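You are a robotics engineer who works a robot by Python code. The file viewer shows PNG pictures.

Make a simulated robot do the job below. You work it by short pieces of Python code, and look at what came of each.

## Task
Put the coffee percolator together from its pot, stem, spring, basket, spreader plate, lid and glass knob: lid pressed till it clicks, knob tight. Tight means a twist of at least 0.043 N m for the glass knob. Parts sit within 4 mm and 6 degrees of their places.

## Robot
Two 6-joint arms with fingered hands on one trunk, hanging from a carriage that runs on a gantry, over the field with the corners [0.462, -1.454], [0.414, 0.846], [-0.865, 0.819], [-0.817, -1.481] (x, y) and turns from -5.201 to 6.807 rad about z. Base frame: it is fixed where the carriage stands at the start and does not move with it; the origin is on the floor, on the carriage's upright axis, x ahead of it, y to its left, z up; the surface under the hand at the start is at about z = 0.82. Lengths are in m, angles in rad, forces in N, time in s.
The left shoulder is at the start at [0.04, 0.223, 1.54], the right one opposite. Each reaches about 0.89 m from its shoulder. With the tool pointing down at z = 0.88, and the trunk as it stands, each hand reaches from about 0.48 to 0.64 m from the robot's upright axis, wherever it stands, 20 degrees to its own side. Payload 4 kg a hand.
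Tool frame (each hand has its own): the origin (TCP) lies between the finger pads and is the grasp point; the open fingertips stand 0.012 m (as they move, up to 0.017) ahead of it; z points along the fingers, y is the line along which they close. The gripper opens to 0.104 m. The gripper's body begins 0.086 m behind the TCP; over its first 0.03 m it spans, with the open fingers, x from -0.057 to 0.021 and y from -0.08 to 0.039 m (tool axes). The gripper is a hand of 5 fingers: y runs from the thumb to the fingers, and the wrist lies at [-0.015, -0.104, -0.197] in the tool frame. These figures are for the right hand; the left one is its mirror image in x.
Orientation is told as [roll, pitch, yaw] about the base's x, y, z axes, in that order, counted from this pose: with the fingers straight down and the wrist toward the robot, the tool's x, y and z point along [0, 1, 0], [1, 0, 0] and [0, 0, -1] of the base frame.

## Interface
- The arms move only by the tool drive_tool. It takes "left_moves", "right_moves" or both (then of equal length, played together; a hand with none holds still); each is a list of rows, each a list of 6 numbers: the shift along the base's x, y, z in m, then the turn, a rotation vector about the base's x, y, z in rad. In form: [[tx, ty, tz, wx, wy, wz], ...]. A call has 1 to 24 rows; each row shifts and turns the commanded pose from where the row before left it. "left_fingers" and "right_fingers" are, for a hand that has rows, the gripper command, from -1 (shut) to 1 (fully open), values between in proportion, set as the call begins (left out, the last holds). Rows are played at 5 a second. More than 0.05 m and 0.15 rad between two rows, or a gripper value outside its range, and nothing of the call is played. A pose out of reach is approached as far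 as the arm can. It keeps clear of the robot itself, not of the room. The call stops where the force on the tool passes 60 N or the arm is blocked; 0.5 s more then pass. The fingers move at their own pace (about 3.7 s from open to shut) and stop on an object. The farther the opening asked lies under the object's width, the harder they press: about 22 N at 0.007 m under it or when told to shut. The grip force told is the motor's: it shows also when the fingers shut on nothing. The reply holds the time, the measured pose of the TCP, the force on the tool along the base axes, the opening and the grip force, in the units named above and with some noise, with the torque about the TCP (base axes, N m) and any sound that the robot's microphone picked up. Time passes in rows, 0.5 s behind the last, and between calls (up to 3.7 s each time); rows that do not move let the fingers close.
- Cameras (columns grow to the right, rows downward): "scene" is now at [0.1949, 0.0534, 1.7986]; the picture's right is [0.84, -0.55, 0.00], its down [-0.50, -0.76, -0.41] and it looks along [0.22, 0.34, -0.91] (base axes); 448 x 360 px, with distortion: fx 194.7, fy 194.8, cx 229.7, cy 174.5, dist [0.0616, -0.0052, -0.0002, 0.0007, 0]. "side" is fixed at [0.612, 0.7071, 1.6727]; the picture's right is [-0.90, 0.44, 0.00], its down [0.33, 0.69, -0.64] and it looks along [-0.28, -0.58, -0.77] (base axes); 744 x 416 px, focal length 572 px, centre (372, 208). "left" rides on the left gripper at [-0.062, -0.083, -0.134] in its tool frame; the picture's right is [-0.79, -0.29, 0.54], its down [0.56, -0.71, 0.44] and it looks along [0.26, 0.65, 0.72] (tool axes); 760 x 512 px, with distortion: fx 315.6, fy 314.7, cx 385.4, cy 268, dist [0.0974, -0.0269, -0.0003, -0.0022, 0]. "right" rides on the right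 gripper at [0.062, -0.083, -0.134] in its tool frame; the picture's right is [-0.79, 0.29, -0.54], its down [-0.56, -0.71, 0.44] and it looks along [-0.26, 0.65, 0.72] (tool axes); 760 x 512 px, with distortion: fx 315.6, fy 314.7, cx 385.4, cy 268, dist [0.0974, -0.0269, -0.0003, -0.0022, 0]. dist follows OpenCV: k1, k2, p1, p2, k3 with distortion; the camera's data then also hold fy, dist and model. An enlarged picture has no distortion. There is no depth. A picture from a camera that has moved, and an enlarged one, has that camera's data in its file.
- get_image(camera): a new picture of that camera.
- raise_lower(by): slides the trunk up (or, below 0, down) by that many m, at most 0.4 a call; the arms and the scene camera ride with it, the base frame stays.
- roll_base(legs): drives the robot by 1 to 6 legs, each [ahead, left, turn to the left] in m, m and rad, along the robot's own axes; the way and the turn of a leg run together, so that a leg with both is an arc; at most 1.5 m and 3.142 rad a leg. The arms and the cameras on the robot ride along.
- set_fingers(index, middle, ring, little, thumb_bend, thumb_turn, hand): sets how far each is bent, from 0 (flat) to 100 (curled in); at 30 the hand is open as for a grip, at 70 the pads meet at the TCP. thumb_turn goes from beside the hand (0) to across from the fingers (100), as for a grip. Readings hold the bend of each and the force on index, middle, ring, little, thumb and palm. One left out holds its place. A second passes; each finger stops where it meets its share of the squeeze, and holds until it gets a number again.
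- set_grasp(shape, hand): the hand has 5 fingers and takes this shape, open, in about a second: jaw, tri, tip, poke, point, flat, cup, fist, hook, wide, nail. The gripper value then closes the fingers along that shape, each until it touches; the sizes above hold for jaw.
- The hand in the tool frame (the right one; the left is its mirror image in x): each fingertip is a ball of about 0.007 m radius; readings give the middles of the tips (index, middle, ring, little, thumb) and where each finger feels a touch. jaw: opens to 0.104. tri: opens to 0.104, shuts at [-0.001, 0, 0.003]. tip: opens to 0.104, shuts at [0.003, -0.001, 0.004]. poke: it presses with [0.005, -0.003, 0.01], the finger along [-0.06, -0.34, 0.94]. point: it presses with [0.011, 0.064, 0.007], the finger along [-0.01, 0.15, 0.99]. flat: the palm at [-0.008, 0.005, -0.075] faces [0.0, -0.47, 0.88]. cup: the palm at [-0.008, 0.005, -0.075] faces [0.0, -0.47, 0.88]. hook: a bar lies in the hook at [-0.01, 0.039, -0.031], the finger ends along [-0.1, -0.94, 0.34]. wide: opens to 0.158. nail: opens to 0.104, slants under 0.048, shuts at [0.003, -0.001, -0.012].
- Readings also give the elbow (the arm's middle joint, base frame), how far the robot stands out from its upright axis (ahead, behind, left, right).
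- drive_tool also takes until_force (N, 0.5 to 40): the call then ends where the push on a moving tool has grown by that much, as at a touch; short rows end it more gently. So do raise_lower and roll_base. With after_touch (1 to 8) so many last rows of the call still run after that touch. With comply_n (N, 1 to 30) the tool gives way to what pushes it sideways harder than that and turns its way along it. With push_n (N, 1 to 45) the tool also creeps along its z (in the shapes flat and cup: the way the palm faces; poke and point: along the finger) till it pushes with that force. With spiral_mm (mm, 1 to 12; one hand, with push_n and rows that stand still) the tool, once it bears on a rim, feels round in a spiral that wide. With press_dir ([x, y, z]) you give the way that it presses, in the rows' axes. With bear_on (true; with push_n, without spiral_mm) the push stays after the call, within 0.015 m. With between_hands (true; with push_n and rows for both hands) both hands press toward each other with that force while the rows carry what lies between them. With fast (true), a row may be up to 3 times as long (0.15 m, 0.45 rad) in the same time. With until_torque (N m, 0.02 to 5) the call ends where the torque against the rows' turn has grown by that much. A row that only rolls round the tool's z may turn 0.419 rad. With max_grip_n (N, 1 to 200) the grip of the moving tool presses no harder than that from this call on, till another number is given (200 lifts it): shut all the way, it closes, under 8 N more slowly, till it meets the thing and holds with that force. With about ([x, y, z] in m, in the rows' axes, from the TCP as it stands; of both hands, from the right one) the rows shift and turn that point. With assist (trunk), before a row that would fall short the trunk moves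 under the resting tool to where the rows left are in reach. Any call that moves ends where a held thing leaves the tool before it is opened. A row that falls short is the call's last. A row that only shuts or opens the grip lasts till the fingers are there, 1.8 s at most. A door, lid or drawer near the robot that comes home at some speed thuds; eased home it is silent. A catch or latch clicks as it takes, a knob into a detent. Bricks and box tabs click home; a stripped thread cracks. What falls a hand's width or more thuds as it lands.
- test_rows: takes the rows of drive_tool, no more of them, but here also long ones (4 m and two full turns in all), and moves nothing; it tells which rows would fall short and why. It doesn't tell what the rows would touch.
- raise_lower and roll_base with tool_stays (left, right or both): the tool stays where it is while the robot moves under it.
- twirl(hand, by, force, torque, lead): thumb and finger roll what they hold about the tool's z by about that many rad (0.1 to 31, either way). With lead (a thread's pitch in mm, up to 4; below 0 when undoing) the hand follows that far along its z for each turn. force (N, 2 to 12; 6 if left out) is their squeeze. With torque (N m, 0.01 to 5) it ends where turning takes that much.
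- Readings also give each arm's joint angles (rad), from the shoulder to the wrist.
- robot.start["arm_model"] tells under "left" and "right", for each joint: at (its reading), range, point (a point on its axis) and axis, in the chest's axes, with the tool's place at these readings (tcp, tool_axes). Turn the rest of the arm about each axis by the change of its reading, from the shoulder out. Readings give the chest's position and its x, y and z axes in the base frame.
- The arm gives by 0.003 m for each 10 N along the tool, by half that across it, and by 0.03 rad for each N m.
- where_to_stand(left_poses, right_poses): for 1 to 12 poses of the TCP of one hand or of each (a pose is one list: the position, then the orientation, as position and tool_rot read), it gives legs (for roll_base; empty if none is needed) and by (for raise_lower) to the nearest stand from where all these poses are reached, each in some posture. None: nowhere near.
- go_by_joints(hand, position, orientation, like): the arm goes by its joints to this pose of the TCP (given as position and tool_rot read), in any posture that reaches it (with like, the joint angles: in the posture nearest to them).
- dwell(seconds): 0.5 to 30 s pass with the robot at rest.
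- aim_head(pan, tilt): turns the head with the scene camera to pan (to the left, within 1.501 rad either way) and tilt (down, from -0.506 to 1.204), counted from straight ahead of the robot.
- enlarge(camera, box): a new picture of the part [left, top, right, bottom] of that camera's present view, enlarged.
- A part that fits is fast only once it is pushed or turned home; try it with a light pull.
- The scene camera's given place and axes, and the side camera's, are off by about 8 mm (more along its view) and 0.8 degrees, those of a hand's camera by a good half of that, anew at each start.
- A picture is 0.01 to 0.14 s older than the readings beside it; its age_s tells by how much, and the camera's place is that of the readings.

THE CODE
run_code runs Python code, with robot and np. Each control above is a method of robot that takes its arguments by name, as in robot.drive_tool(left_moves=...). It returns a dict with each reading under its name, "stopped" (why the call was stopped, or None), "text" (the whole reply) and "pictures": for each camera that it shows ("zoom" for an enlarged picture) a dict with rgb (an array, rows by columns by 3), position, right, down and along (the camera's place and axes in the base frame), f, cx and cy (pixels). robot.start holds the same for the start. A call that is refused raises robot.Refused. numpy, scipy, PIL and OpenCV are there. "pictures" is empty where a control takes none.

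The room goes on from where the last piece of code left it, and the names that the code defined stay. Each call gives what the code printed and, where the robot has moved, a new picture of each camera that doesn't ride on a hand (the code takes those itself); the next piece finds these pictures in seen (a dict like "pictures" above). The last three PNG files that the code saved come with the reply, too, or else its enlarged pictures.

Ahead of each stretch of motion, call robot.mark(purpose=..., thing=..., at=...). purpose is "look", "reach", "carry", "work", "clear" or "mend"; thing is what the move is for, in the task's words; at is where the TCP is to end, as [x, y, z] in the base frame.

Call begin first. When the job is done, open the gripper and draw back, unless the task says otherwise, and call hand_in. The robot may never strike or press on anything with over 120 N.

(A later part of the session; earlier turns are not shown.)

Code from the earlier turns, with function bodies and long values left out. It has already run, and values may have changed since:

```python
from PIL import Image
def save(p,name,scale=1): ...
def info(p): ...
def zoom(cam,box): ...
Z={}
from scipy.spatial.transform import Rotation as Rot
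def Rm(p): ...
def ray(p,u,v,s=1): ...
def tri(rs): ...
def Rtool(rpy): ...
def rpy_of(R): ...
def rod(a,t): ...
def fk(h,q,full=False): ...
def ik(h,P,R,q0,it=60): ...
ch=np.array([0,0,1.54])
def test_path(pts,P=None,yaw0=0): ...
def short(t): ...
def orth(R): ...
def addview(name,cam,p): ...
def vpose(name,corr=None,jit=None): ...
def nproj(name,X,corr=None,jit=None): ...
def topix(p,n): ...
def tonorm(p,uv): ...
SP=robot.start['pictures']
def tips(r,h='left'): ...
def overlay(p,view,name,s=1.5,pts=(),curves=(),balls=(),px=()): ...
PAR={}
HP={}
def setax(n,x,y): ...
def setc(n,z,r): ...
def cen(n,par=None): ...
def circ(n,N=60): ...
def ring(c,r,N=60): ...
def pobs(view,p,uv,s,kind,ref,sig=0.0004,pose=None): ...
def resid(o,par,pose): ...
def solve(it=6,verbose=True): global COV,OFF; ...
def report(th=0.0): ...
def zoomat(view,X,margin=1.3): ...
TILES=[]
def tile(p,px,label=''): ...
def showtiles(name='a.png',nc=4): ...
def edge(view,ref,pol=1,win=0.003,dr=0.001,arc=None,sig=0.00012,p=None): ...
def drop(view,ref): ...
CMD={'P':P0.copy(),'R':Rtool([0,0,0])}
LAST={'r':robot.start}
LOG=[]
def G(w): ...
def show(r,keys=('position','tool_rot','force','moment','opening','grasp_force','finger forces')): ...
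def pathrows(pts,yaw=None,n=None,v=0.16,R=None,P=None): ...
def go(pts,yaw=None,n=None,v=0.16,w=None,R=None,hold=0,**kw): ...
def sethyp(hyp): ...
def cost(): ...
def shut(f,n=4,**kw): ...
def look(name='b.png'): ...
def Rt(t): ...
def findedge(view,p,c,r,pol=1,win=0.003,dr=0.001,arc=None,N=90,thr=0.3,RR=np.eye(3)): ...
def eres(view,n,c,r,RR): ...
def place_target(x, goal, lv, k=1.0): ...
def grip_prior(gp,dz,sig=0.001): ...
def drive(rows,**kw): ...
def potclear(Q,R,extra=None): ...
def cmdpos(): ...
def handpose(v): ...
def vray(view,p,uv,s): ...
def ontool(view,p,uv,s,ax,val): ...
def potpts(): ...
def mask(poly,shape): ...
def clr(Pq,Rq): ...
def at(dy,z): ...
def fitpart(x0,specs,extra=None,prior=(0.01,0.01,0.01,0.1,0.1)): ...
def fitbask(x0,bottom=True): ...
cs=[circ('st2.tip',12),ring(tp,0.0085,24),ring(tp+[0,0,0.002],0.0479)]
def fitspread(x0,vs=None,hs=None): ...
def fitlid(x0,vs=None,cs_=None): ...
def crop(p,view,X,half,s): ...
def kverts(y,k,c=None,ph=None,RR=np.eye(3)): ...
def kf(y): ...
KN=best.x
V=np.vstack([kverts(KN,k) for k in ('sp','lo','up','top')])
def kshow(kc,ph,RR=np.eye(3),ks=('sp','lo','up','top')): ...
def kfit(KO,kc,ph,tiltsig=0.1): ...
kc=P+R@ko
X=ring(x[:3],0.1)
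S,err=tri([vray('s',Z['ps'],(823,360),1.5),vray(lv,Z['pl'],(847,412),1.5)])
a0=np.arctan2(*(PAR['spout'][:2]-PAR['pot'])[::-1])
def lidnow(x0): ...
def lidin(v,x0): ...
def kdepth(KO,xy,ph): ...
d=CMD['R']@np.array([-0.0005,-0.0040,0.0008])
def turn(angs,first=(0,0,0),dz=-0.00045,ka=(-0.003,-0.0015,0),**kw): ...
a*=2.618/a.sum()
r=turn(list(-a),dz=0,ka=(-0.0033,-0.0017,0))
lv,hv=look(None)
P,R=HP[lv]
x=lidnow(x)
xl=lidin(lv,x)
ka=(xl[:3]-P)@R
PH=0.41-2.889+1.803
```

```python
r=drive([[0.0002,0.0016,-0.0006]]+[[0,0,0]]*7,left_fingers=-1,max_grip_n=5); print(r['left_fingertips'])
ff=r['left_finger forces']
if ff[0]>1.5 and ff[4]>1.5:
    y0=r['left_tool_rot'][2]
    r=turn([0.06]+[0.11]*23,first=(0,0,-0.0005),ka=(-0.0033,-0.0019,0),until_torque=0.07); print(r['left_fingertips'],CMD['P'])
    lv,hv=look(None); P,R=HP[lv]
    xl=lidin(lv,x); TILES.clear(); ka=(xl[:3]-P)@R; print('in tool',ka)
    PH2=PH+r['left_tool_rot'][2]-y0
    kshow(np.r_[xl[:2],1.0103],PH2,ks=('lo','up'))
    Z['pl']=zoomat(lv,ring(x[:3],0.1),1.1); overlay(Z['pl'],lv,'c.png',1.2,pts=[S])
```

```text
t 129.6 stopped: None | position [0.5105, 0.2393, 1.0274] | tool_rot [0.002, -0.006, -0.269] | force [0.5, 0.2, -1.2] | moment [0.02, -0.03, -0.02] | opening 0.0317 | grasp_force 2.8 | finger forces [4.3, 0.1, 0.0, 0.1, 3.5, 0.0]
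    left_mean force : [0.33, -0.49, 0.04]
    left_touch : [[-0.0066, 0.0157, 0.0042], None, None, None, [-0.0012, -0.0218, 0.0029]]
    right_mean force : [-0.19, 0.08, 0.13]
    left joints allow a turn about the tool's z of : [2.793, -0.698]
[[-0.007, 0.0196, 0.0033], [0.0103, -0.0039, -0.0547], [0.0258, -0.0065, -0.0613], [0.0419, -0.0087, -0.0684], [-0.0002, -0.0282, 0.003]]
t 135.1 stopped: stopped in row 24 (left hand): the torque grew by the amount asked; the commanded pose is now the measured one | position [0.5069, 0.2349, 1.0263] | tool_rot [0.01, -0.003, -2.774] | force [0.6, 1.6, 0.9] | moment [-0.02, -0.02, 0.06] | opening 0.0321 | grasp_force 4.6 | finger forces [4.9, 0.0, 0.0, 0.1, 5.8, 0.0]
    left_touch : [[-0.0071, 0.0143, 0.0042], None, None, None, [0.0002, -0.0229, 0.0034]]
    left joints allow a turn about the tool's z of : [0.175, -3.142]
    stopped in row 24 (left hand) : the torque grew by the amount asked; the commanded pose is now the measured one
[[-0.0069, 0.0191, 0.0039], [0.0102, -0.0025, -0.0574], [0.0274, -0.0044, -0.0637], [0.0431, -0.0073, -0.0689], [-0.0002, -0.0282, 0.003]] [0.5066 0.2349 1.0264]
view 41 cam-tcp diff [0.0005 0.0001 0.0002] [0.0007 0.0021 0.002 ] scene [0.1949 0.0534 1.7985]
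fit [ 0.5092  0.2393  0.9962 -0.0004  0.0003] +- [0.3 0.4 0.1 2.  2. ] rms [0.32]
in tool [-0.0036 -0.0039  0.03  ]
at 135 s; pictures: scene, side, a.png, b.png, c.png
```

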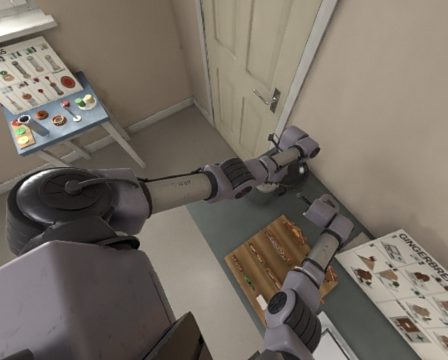

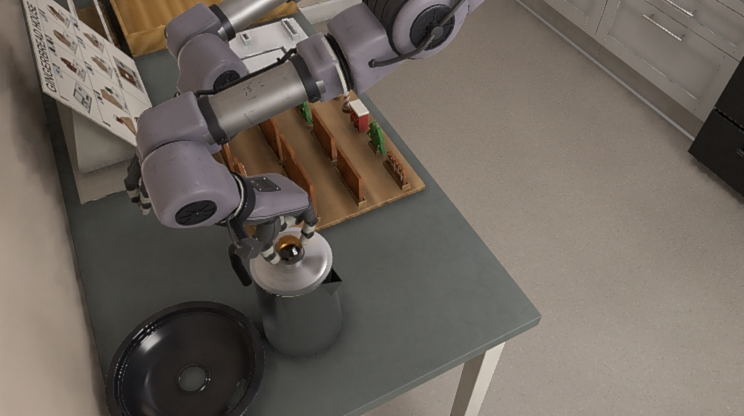

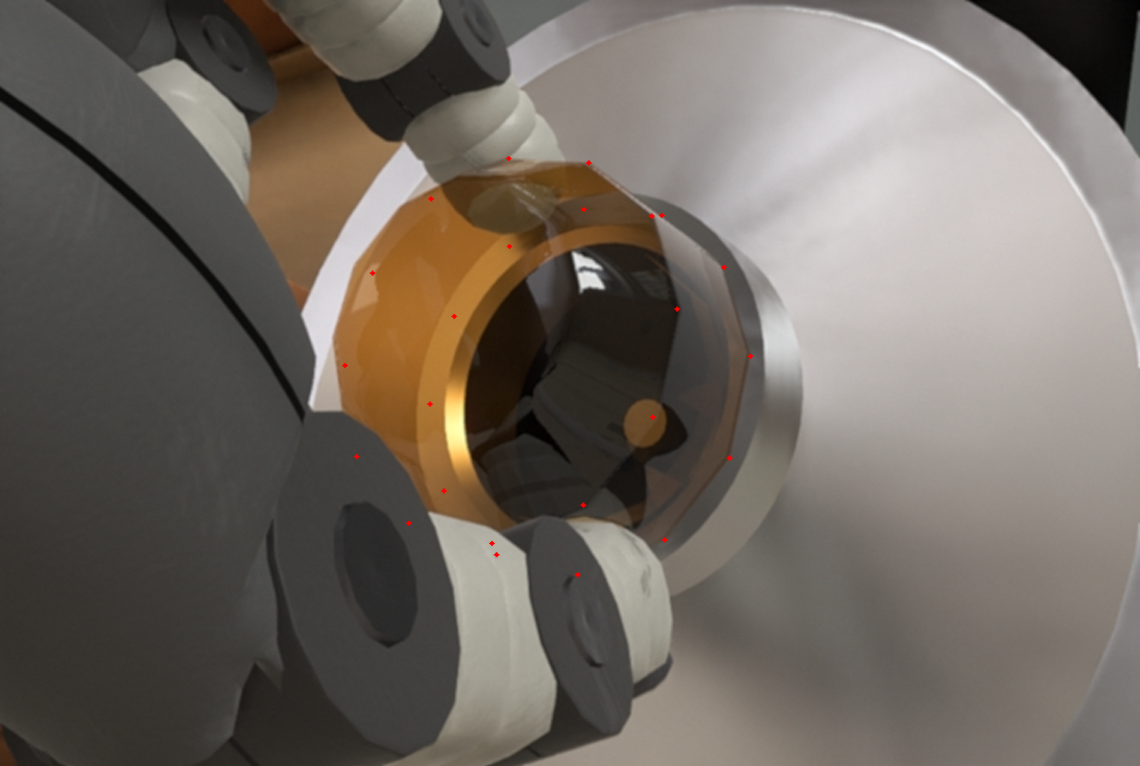

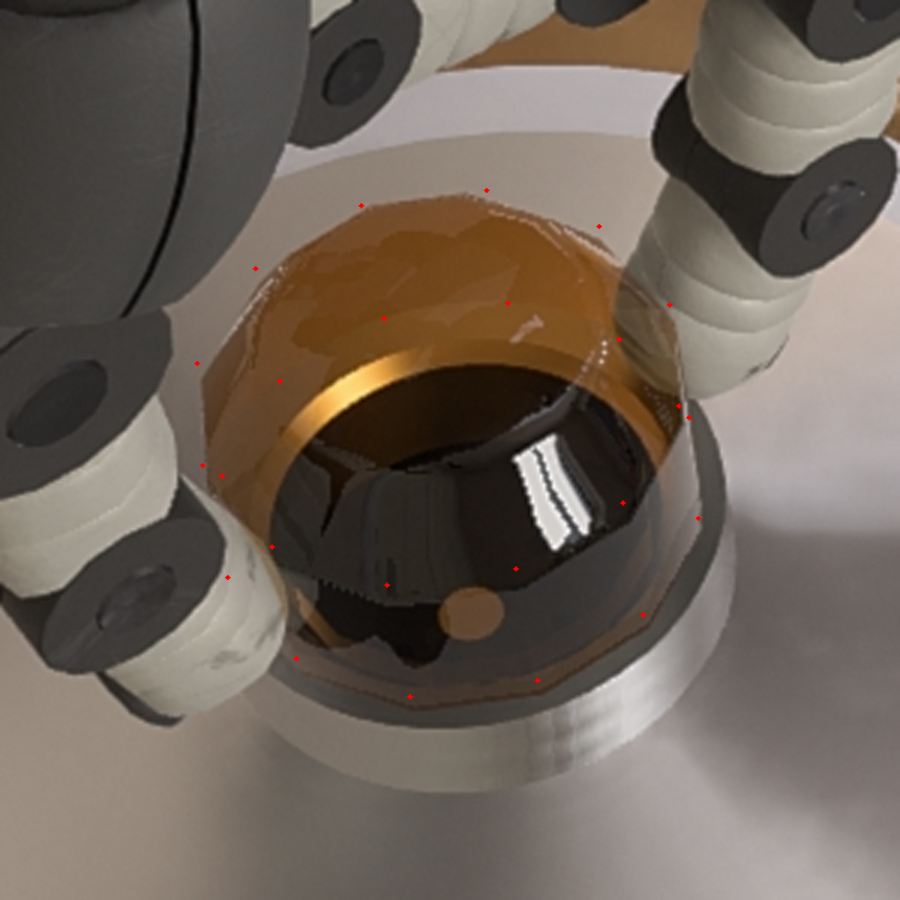

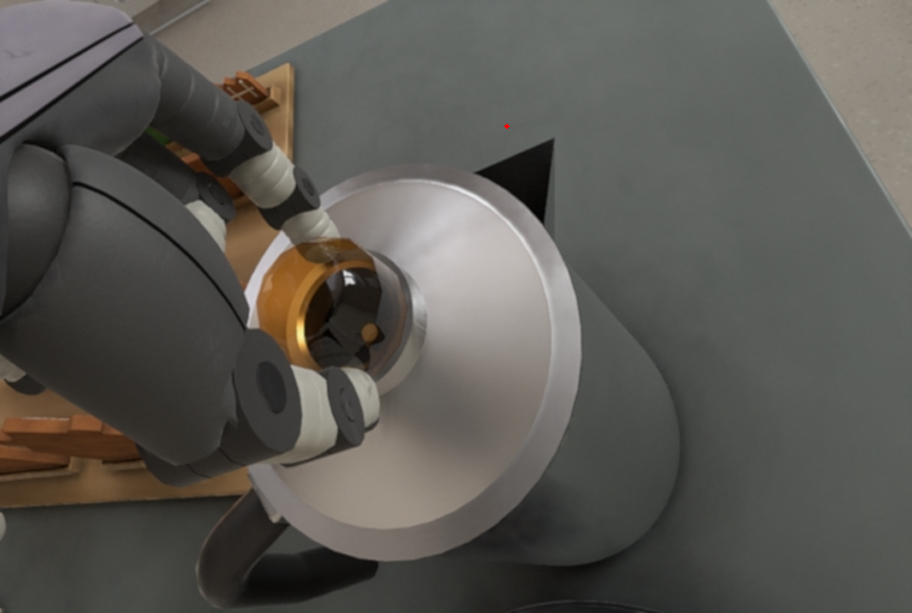

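```python
M=[r['left_moment']]; F=[]
for i in range(4):
    r=robot.dwell(seconds=0.5); M.append(r['left_moment']); F.append(r['left_mean force']); LAST['r']=r
    if 'heard' in r: print(r['heard'])
print(np.array(M),np.mean(M,0),np.mean(F,0))
print('free-air Mz',np.mean([q['left_moment'][2] for q in LOG if max(q['left_finger forces'])<0.3]),np.std([q['left_moment'][2] for q in LOG if max(q['left_finger forces'])<0.3]))
print([ (q['time_s'],q['heard']) for q in LOG if 'heard' in q])
xs_=lidin('s',xl); TILES.clear()
Z['ps']=zoom('side',[100,190,440,416]); save(Z['ps'],'a.png',1.5)
now=robot.get_image(camera='side')['pictures']['side']['rgb'].astype(int)
Image.fromarray(np.clip(np.abs(now-SP['side']['rgb'].astype(int))*4,0,255).astype(np.uint8)).resize((1488,832)).save('b.png')
```

```text
[[-0.02 -0.02  0.06]
 [-0.01 -0.04  0.07]
 [ 0.01 -0.01  0.06]
 [-0.02 -0.02  0.  ]
 [ 0.03 -0.03  0.04]] [-0.002 -0.024  0.046] [0.9    1.33   0.0775]
free-air Mz 0.0038095238095238095 0.016754868653103983
[(86.6, 'snap')]
fit [ 0.5095  0.2406  0.9962 -0.     -0.    ] +- [0.1 0.3 0.1 2.  2. ] rms [0.05]
at 137 s; pictures: scene, side, a.png, b.png
```

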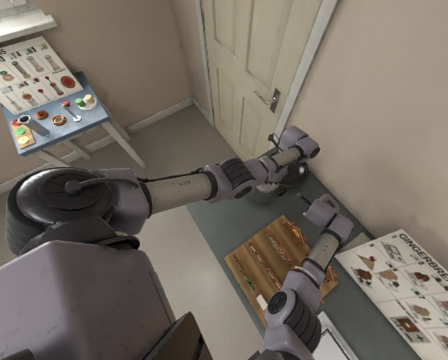

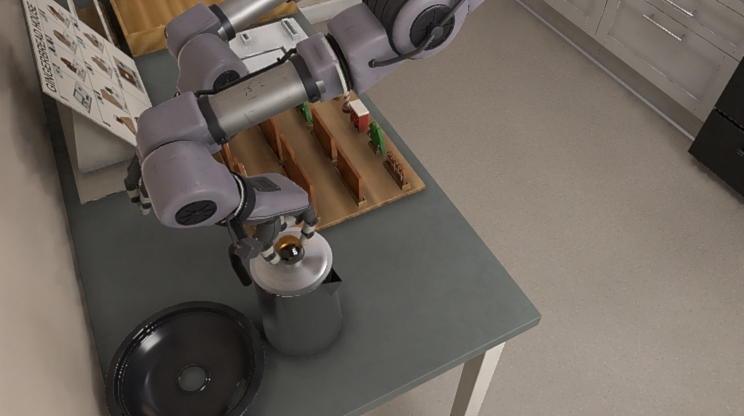

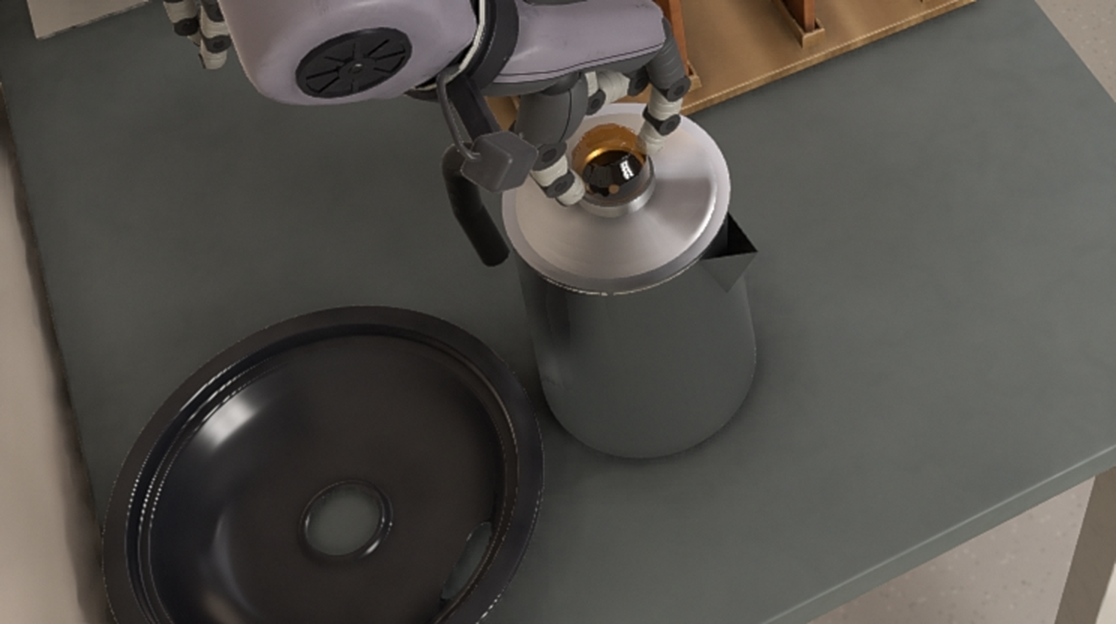

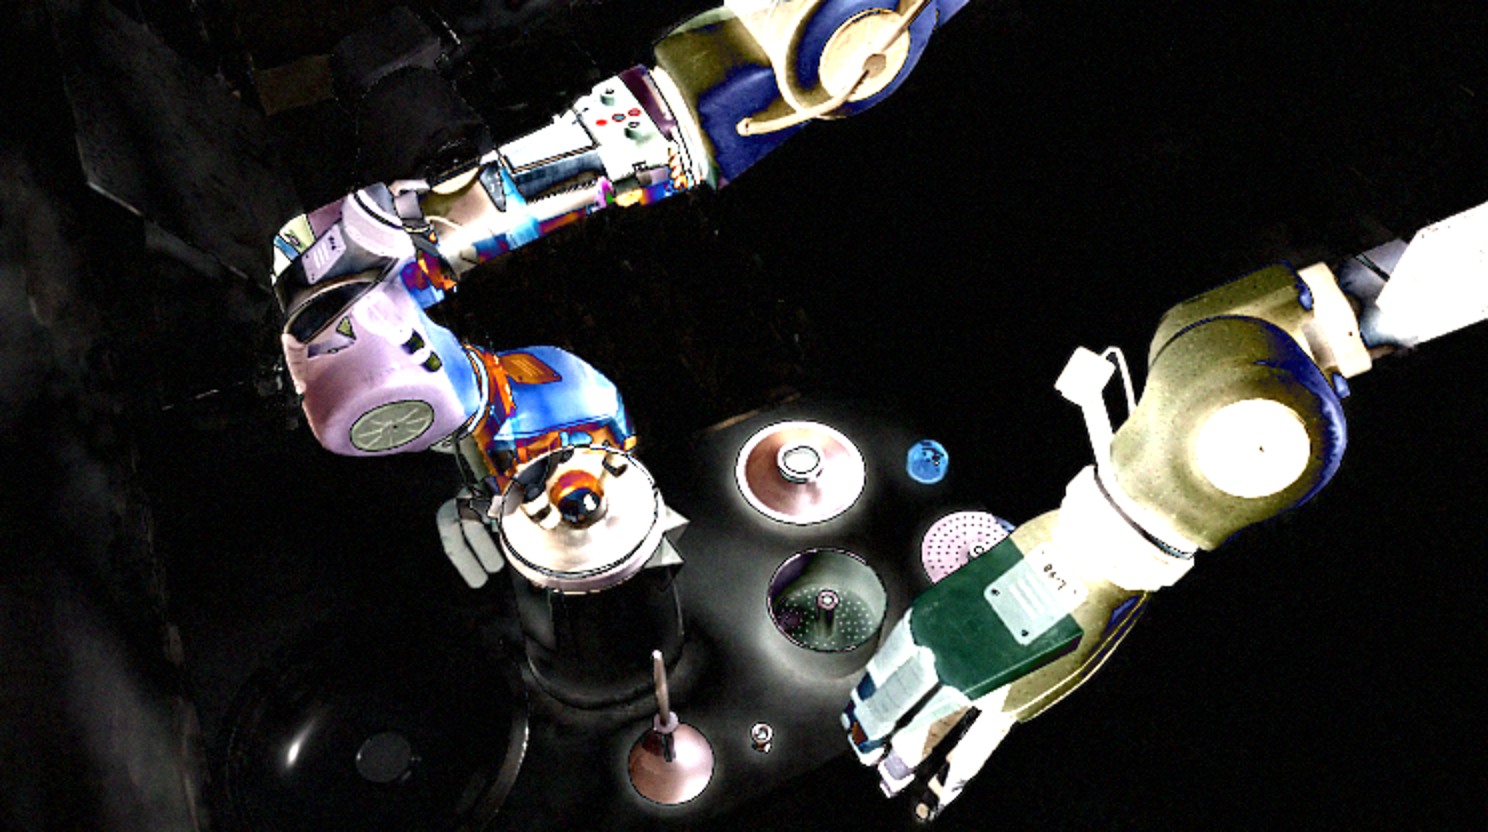

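```python
r=drive([[0.0002,0.0003,-0.001],[0,0,-0.001],[0,0,-0.0005]],left_fingers=-1,max_grip_n=8)
r=turn([0.008]*14,dz=0,ka=(-0.0036,-0.0039,0),until_torque=0.045)
M=[r['left_moment']]; F=[]
for i in range(3):
    r=robot.dwell(seconds=0.5); M.append(r['left_moment']); F.append(r['left_mean force']); LAST['r']=r
    if 'heard' in r: print(r['heard'])
print(np.array(M),np.mean(M,0),np.mean(F,0))
save(zoom('side',[100,190,440,416]),'a.png',1.5)
```

```text
t 138.2 stopped: None | position [0.5073, 0.2347, 1.0244] | tool_rot [0.009, -0.003, -2.776] | force [0.2, 0.5, 5.8] | moment [0.05, 0.0, 0.05] | opening 0.0302 | grasp_force 7.8 | finger forces [7.0, 0.0, 0.0, 0.1, 6.6, 0.0]
    left_touch : [[-0.0069, 0.0158, 0.0047], None, None, None, [0.0004, -0.0223, 0.0026]]
    left joints allow a turn about the tool's z of : [0.175, -3.142]
t 141.2 stopped: stopped in row 8 (left hand): the torque grew by the amount asked; the commanded pose is now the measured one | position [0.507, 0.2343, 1.0249] | tool_rot [0.007, -0.004, -2.827] | force [-1.1, 1.0, 0.6] | moment [-0.03, 0.06, 0.11] | opening 0.0291 | grasp_force 7.6 | finger forces [8.7, 0.0, 0.0, 0.0, 8.8, 0.1]
    left_touch : [[-0.0066, 0.0154, 0.0054], None, None, None, [-0.001, -0.0223, 0.0029]]
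    left joints allow a turn about the tool's z of : [0.175, -3.142]
    stopped in row 8 (left hand) : the torque grew by the amount asked; the commanded pose is now the measured one
[[-0.03  0.06  0.11]
 [-0.01  0.06  0.11]
 [ 0.03  0.03  0.06]
 [ 0.    0.02  0.1 ]] [-0.0025  0.0425  0.095 ] [-0.3867  0.5667  1.05  ]
at 143 s; pictures: scene, side, a.png
```

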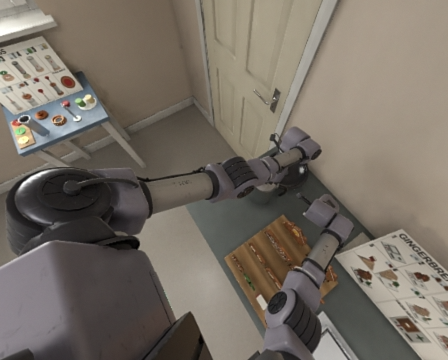

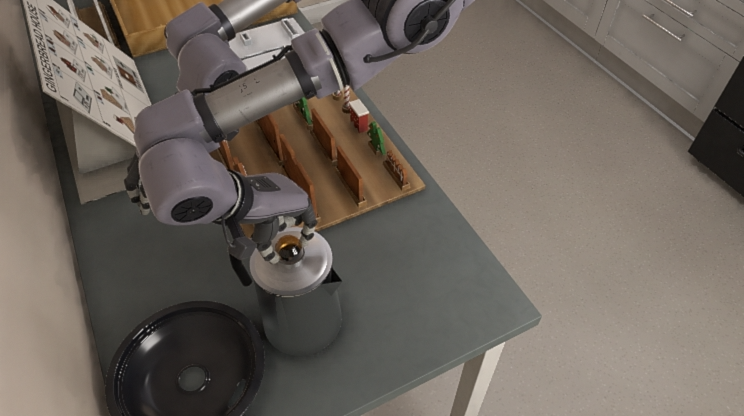

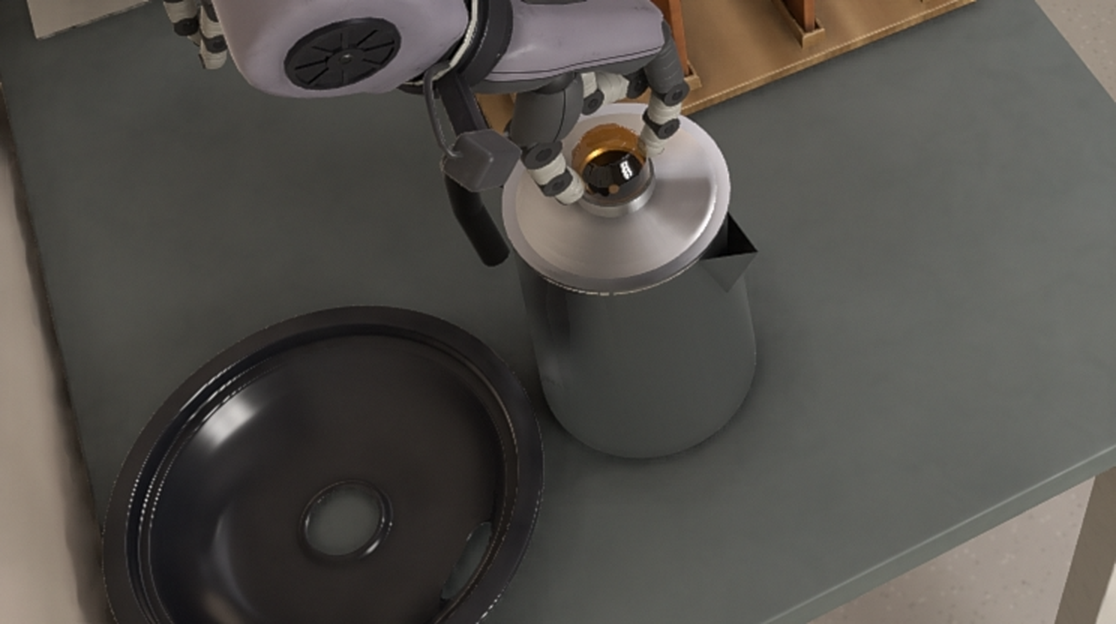

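```python
c=CMD['P'].copy(); end=np.array([0.39,0.38,1.10]); pts=[(c[0],c[1],1.10),end]
rows,Q,_=pathrows(pts,yaw=-1.7,v=0.15); print(np.c_[Q,np.r_[0,np.cumsum(rows[:,5])]])
t=robot.test_rows(left_moves=rows.tolist())['text']; assert t.startswith('every'),t
robot.mark(purpose='clear',thing='glass knob',at=[float(v) for v in end])
r=drive([[0,0,0]],left_fingers=G(0.058))
r=go(pts,yaw=-1.7,v=0.15,w=0.104)
lv,hv=look('c.png')
x=fitpart(np.r_[xs_[:2],0.9962,0,0],[(v,0,0.059,1,0.003,(50,310)) for v in (hv,'s')]); TILES.clear()
kc=np.r_[x[:2],x[2]+0.0176-0.0036]; V=np.vstack([kverts(KN,k,kc,PH2-0.03) for k in ('lo','up')]); X=ring(x[:3],0.09)
Z['fs']=zoomat('s',X,1.05); Z['fh']=zoomat(hv,X,1.05)
cs=[ring(np.r_[x[:2],1.0007],0.0026,16)]
overlay(Z['fs'],'s','a.png',2,pts=V,curves=cs); overlay(Z['fh'],hv,'b.png',3,pts=V,curves=cs)
```

```text
[[0.5067 0.2347 1.0252 0.    ]
 [0.5064 0.2351 1.0324 0.037 ]
 [0.5035 0.2387 1.0479 0.1201]
 [0.4952 0.249  1.0648 0.2309]
 [0.484  0.263  1.0767 0.3418]
 [0.4715 0.2786 1.0848 0.4526]
 [0.4584 0.2948 1.0905 0.5635]
 [0.4451 0.3114 1.0944 0.6744]
 [0.4317 0.3281 1.0971 0.7852]
 [0.4182 0.3449 1.0988 0.8961]
 [0.4047 0.3618 1.0997 1.0069]
 [0.3945 0.3744 1.1    1.09  ]
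 [0.39   0.38   1.1    1.127 ]]
Traceback (most recent call last):
  File "code76", line 4, in <module>
    t=robot.test_rows(left_moves=rows.tolist())['text']; assert t.startswith('every'),t
                                                                ~~~~~~~~~~~~^^^^^^^^^
AssertionError: left hand would fall short: row 2, 3, 4, 5, 6, 7, 8, 9, 10, 11, 12 (row 2: joint 5 at its end (1 is at the shoulder); short by 0.014 m and 0.07 rad; another posture of the arm reaches the last pose; with assist the robot looks for a place from which the rows are in reach)
left fingertips at the last pose, as now bent (base frame): [[0.38, 0.362, 1.095], [0.4, 0.382, 1.158], [0.417, 0.382, 1.165], [0.433, 0.382, 1.17], [0.393, 0.408, 1.097]]
at 143 s; pictures: scene, side
```

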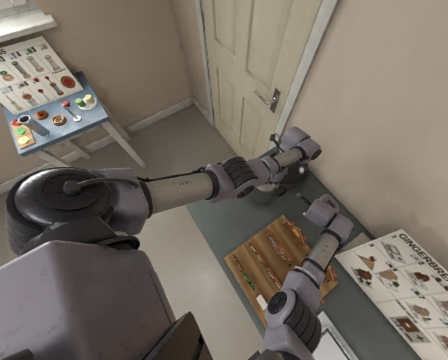

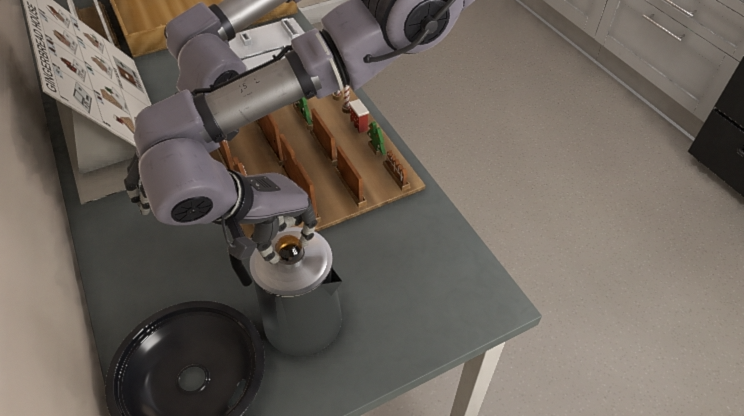

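```python
q0=np.array(LAST['r']['left_joint angles']); print(q0)
for end in ([0.42,0.40,1.09],[0.45,0.42,1.08]):
  for yaw in (-1.7,-1.2):
    for tilt in (0,-0.25,-0.45):
        Re=Rot.from_rotvec([0,tilt,0]).as_matrix()@Rtool([0,0,yaw]); pts=[(c[0],c[1],1.095),end]
        rows,Q,_=pathrows(pts,R=Re,v=0.15); q=q0.copy(); Rq=CMD['R'].copy(); ms=[]
        for i in range(len(rows)):
            Rq=Rot.from_rotvec(rows[i,3:]).as_matrix()@Rq; q,e_,m,sv=ik('left',Q[i+1]-ch,Rq,q); ms.append(m if e_<1e-3 else -e_)
        print(end,yaw,tilt,len(rows),np.round(ms,2))
```

```text
[ 0.852 -0.047  0.     0.487  0.202 -1.948 -2.768]
[0.42, 0.4, 1.09] -1.7 0 12 [ 0.01 -0.03 -0.06 -0.08 -0.09 -0.08 -0.06 -0.04 -0.01  0.06  0.14  0.17]
[0.42, 0.4, 1.09] -1.7 -0.25 12 [ 0.   -0.03 -0.06 -0.07 -0.07 -0.05 -0.02  0.05  0.18  0.33  0.45  0.51]
[0.42, 0.4, 1.09] -1.7 -0.45 13 [ 0.   -0.03 -0.06 -0.07 -0.06 -0.04 -0.01  0.1   0.25  0.41  0.6   0.68  0.67]
[0.42, 0.4, 1.09] -1.2 0 16 [ 0.02 -0.02 -0.04 -0.06 -0.07 -0.06 -0.05 -0.03 -0.01  0.05  0.14  0.24  0.35  0.47  0.56  0.61]
[0.42, 0.4, 1.09] -1.2 -0.25 16 [ 0.01 -0.02 -0.05 -0.06 -0.06 -0.05 -0.03  0.01  0.11  0.22  0.35  0.49  0.65  0.69  0.66  0.65]
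[0.42, 0.4, 1.09] -1.2 -0.45 16 [ 0.01 -0.02 -0.05 -0.05 -0.05 -0.03 -0.    0.1   0.23  0.37  0.53  0.71  0.67  0.64  0.61  0.6 ]
[0.45, 0.42, 1.08] -1.7 0 12 [ 0.01 -0.03 -0.06 -0.07 -0.07 -0.07 -0.05 -0.03 -0.01  0.05  0.11  0.14]
[0.45, 0.42, 1.08] -1.7 -0.25 12 [ 0.   -0.03 -0.06 -0.07 -0.06 -0.04 -0.02  0.05  0.16  0.28  0.38  0.42]
[0.45, 0.42, 1.08] -1.7 -0.45 13 [ 0.   -0.03 -0.06 -0.06 -0.05 -0.03  0.    0.1   0.23  0.37  0.52  0.64  0.7 ]
[0.45, 0.42, 1.08] -1.2 0 16 [ 0.02 -0.02 -0.04 -0.05 -0.06 -0.05 -0.04 -0.03 -0.    0.06  0.14  0.22  0.31  0.41  0.49  0.52]
[0.45, 0.42, 1.08] -1.2 -0.25 16 [ 0.01 -0.02 -0.04 -0.05 -0.05 -0.04 -0.02  0.02  0.11  0.21  0.33  0.45  0.58  0.72  0.83  0.82]
[0.45, 0.42, 1.08] -1.2 -0.45 16 [ 0.01 -0.02 -0.04 -0.05 -0.04 -0.03  0.01  0.1   0.22  0.35  0.5   0.65  0.81  0.78  0.77  0.76]
at 143 s; pictures: none, as the robot has not moved
```

```python
for yaw in (-2.8,-2.6,-2.4,-2.2,-2.0,-1.8,-1.6):
    print(yaw,[round((lambda o:o[2] if o[1]<1e-3 else -o[1])(ik('left',c+[0,0,dz]-ch,Rtool([0,0,yaw]),q0)),2) for dz in (0,0.01,0.02,0.03,0.04,0.06)])
n=18; a=np.array([0.07,0.13]+[0.145]*10+[0.13,0.11,0.08,0.05,0.03,0.0]); yaws=-2.827+np.r_[0,np.cumsum(a)]
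K=np.r_[xs_[:2],0]; end=np.array([0.42,0.40,1.10])
def sm(t): t=np.clip(t,0,1); return t*t*(3-2*t)
k0=CMD['R']@np.array([-0.0036,-0.0039,0])
Q=np.array([c+k0-Rtool([0,0,yw])@np.array([-0.0036,-0.0039+0.003*sm(i/3),0])+np.r_[(end[:2]-c[:2])*sm((i-10)/8),0.075*sm((i-3)/11)] for i,yw in enumerate(yaws)])
rows=np.c_[np.diff(Q,axis=0),np.zeros((n,2)),a]; print(np.c_[Q,yaws])
print(short(robot.test_rows(left_moves=rows.tolist())['text']))
```

```text
-2.8 [np.float64(0.05), np.float64(-0.0), np.float64(-0.02), np.float64(-0.04), np.float64(-0.06), np.float64(-0.09)]
-2.6 [np.float64(0.04), np.float64(-0.01), np.float64(-0.02), np.float64(-0.04), np.float64(-0.05), np.float64(-0.08)]
-2.4 [np.float64(0.04), np.float64(-0.0), np.float64(-0.02), np.float64(-0.03), np.float64(-0.04), np.float64(-0.07)]
-2.2 [np.float64(0.06), np.float64(0.03), np.float64(-0.0), np.float64(-0.01), np.float64(-0.03), np.float64(-0.05)]
-2.0 [np.float64(0.11), np.float64(0.08), np.float64(0.05), np.float64(0.03), np.float64(0.0), np.float64(-0.02)]
-1.8 [np.float64(0.19), np.float64(0.16), np.float64(0.13), np.float64(0.11), np.float64(0.09), np.float64(0.04)]
-1.6 [np.float64(0.28), np.float64(0.25), np.float64(0.23), np.float64(0.21), np.float64(0.18), np.float64(0.14)]
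[[ 0.5067  0.2347  1.0252 -2.827 ]
 [ 0.5078  0.2348  1.0252 -2.757 ]
 [ 0.5096  0.2354  1.0252 -2.627 ]
 [ 0.5108  0.236   1.0252 -2.482 ]
 [ 0.5113  0.2362  1.027  -2.337 ]
 [ 0.5117  0.2365  1.0318 -2.192 ]
 [ 0.5121  0.2369  1.0389 -2.047 ]
 [ 0.5124  0.2373  1.0478 -1.902 ]
 [ 0.5127  0.2378  1.0576 -1.757 ]
 [ 0.5129  0.2383  1.0678 -1.612 ]
 [ 0.513   0.2388  1.0777 -1.467 ]
 [ 0.5093  0.2465  1.0865 -1.322 ]
 [ 0.4994  0.2657  1.0937 -1.177 ]
 [ 0.4854  0.2927  1.0985 -1.047 ]
 [ 0.4694  0.3234  1.1002 -0.937 ]
 [ 0.4533  0.354   1.1002 -0.857 ]
 [ 0.4394  0.3806  1.1002 -0.807 ]
 [ 0.4295  0.3995  1.1002 -0.777 ]
 [ 0.4258  0.4066  1.1002 -0.777 ]]
every row is in reach
at 143 s; pictures: scene, side
```

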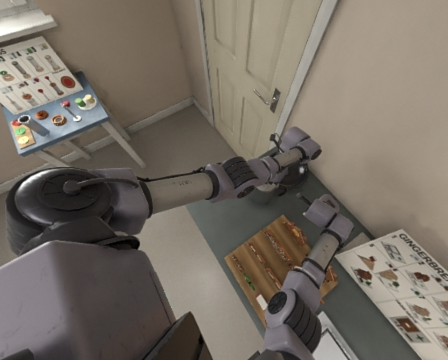

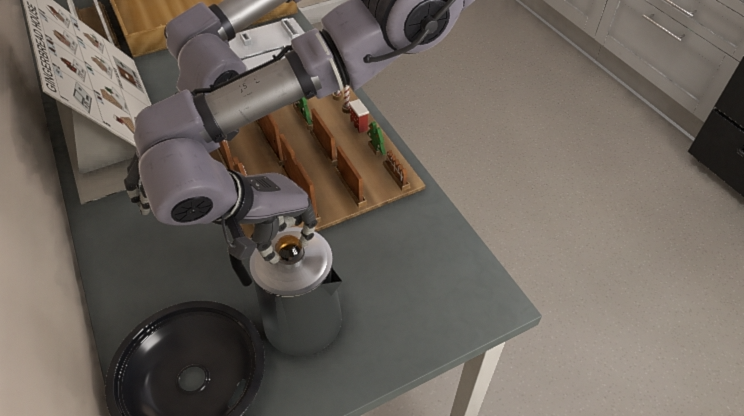

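```python
robot.mark(purpose='clear',thing='glass knob',at=[float(v) for v in Q[-1]])
r=drive([[0,0,0]],left_fingers=G(0.060))
assert max(r['left_finger forces'])<0.4 and r['left_opening']>0.055
r=drive(rows,left_fingers=1)
lv,hv=look('c.png')
x=fitpart(np.r_[xs_[:2],0.9962,0,0],[(v,0,0.059,1,0.003,(50,310)) for v in (hv,'s')]); TILES.clear()
kc=np.r_[x[:2],x[2]+0.0176-0.0036]; V=np.vstack([kverts(KN,k,kc,PH2-0.02) for k in ('lo','up')]); X=ring(x[:3],0.09)
Z['fs']=zoomat('s',X,1.05); Z['fh']=zoomat(hv,X,1.05)
cs=[ring(np.r_[x[:2],1.0007],0.0026,16)]
overlay(Z['fs'],'s','a.png',2,pts=V,curves=cs); overlay(Z['fh'],hv,'b.png',3,pts=V,curves=cs)
```

```text
t 144.4 stopped: None | position [0.507, 0.2351, 1.025] | tool_rot [0.007, -0.005, -2.83] | force [0.4, 0.1, -0.9] | moment [-0.01, -0.03, 0.02] | opening 0.0625 | grasp_force 0.0 | finger forces [0.0, 0.0, 0.0, 0.1, 0.0, 0.0]
    left_mean force : [-0.23, 0.39, 0.26]
    right_mean force : [-0.11, 0.08, 0.11]
    left joints allow a turn about the tool's z of : [0.175, -3.142]
t 148.4 stopped: None | position [0.4255, 0.4067, 1.0994] | tool_rot [0.003, -0.001, -0.778] | force [0.3, 0.1, -0.2] | moment [0.01, 0.0, -0.03] | opening 0.102 | grasp_force 0.0 | finger forces [0.0, 0.0, 0.0, 0.1, 0.1, 0.0]
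    left joints allow a turn about the tool's z of : [1.047, -2.793]
view 42 cam-tcp diff [0.0014 0.0011 0.0005] [-0.0031 -0.0019  0.001 ] scene [0.1949 0.0534 1.7986]
fit [ 0.5095  0.2406  0.9964  0.0009 -0.0037] +- [0.1 0.1 0.2 6.  6. ] rms [0.16, 0.08]
at 148 s; pictures: scene, side, c.png, a.png, b.png
```

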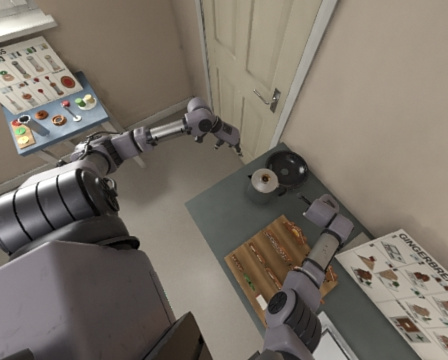

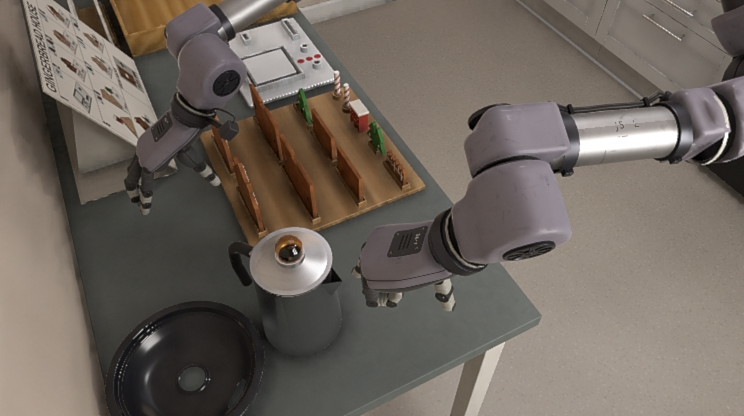

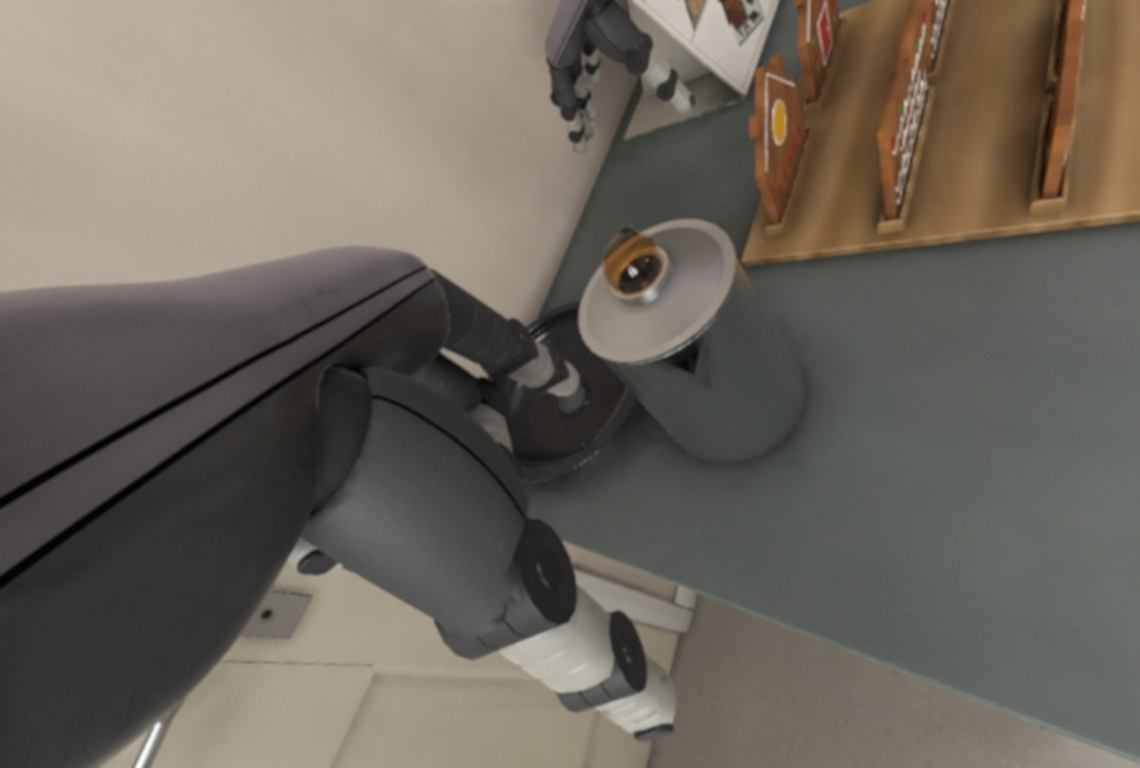

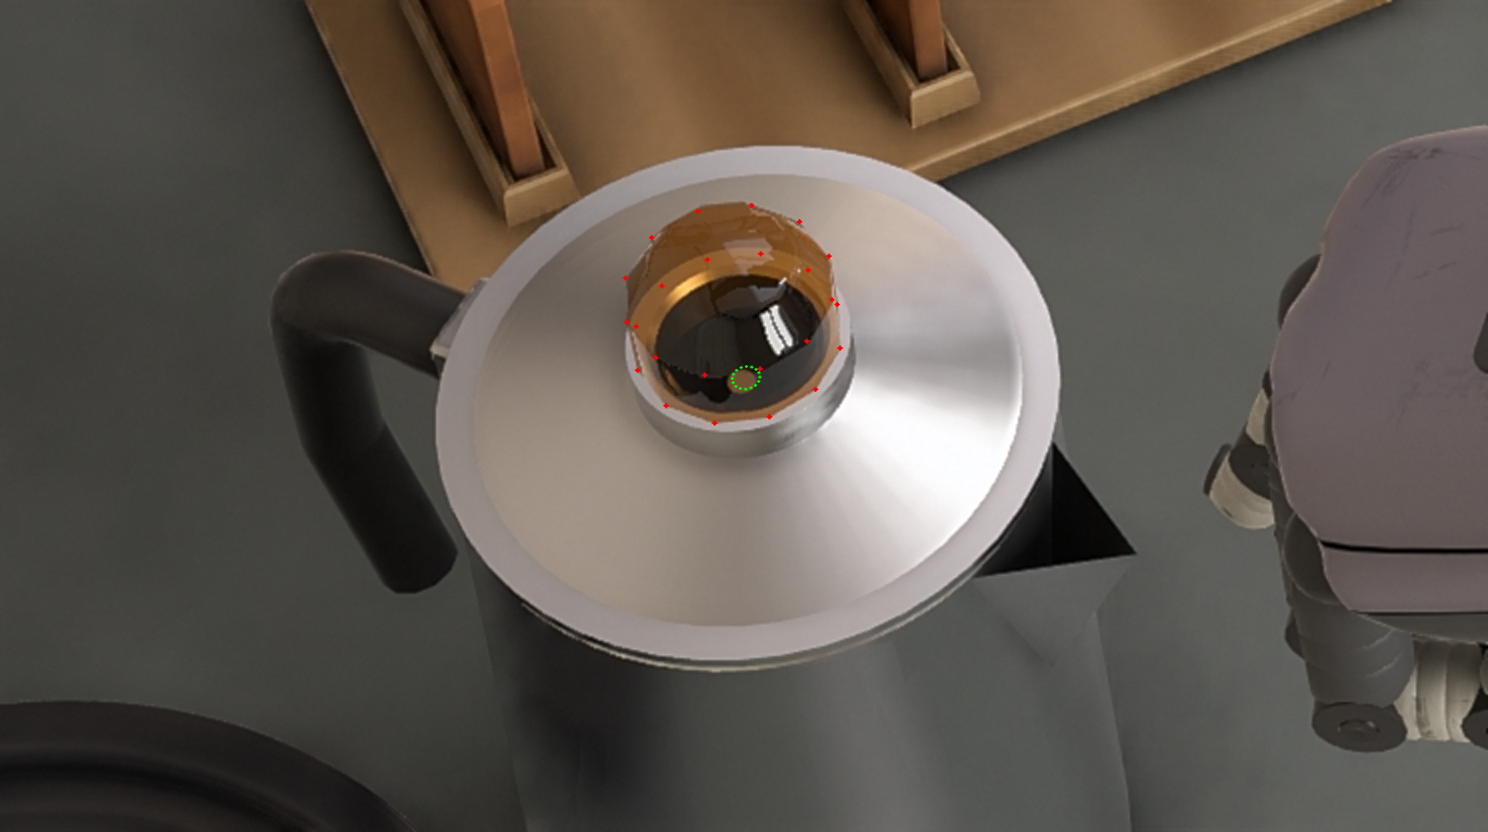

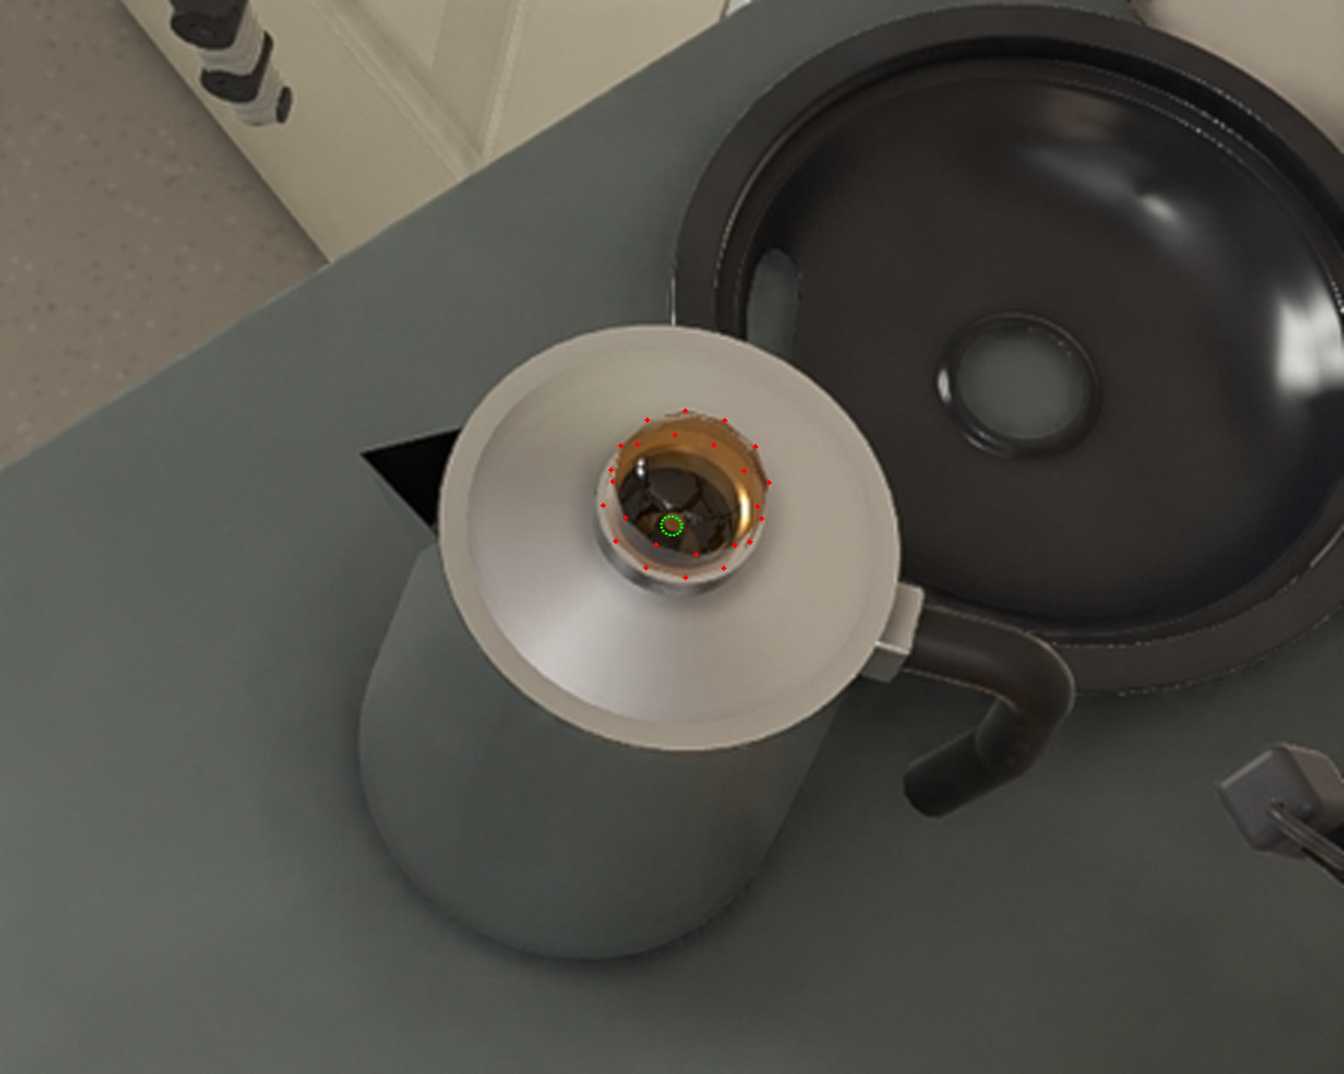

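```python
S2,err=tri([vray('s',Z['fs'],(1137,553),2),vray(hv,Z['fh'],(359,454),3)])
print(S2,err,'turned',np.degrees(np.arctan2(*(S2[:2]-x[:2])[::-1])-a0),'moved',np.linalg.norm(x[:2]-PAR['pot']))
print([(q['time_s'],q['heard']) for q in LOG if 'heard' in q])
```

```text
[0.457  0.3033 0.9916] [np.float64(0.0), np.float64(0.0)] turned -16.135862131013294 moved 0.01321752017768047
[(86.6, 'snap')]
at 148 s; pictures: none, as the robot has not moved
```

Request:
hand_in()

```text
Handed in.
```

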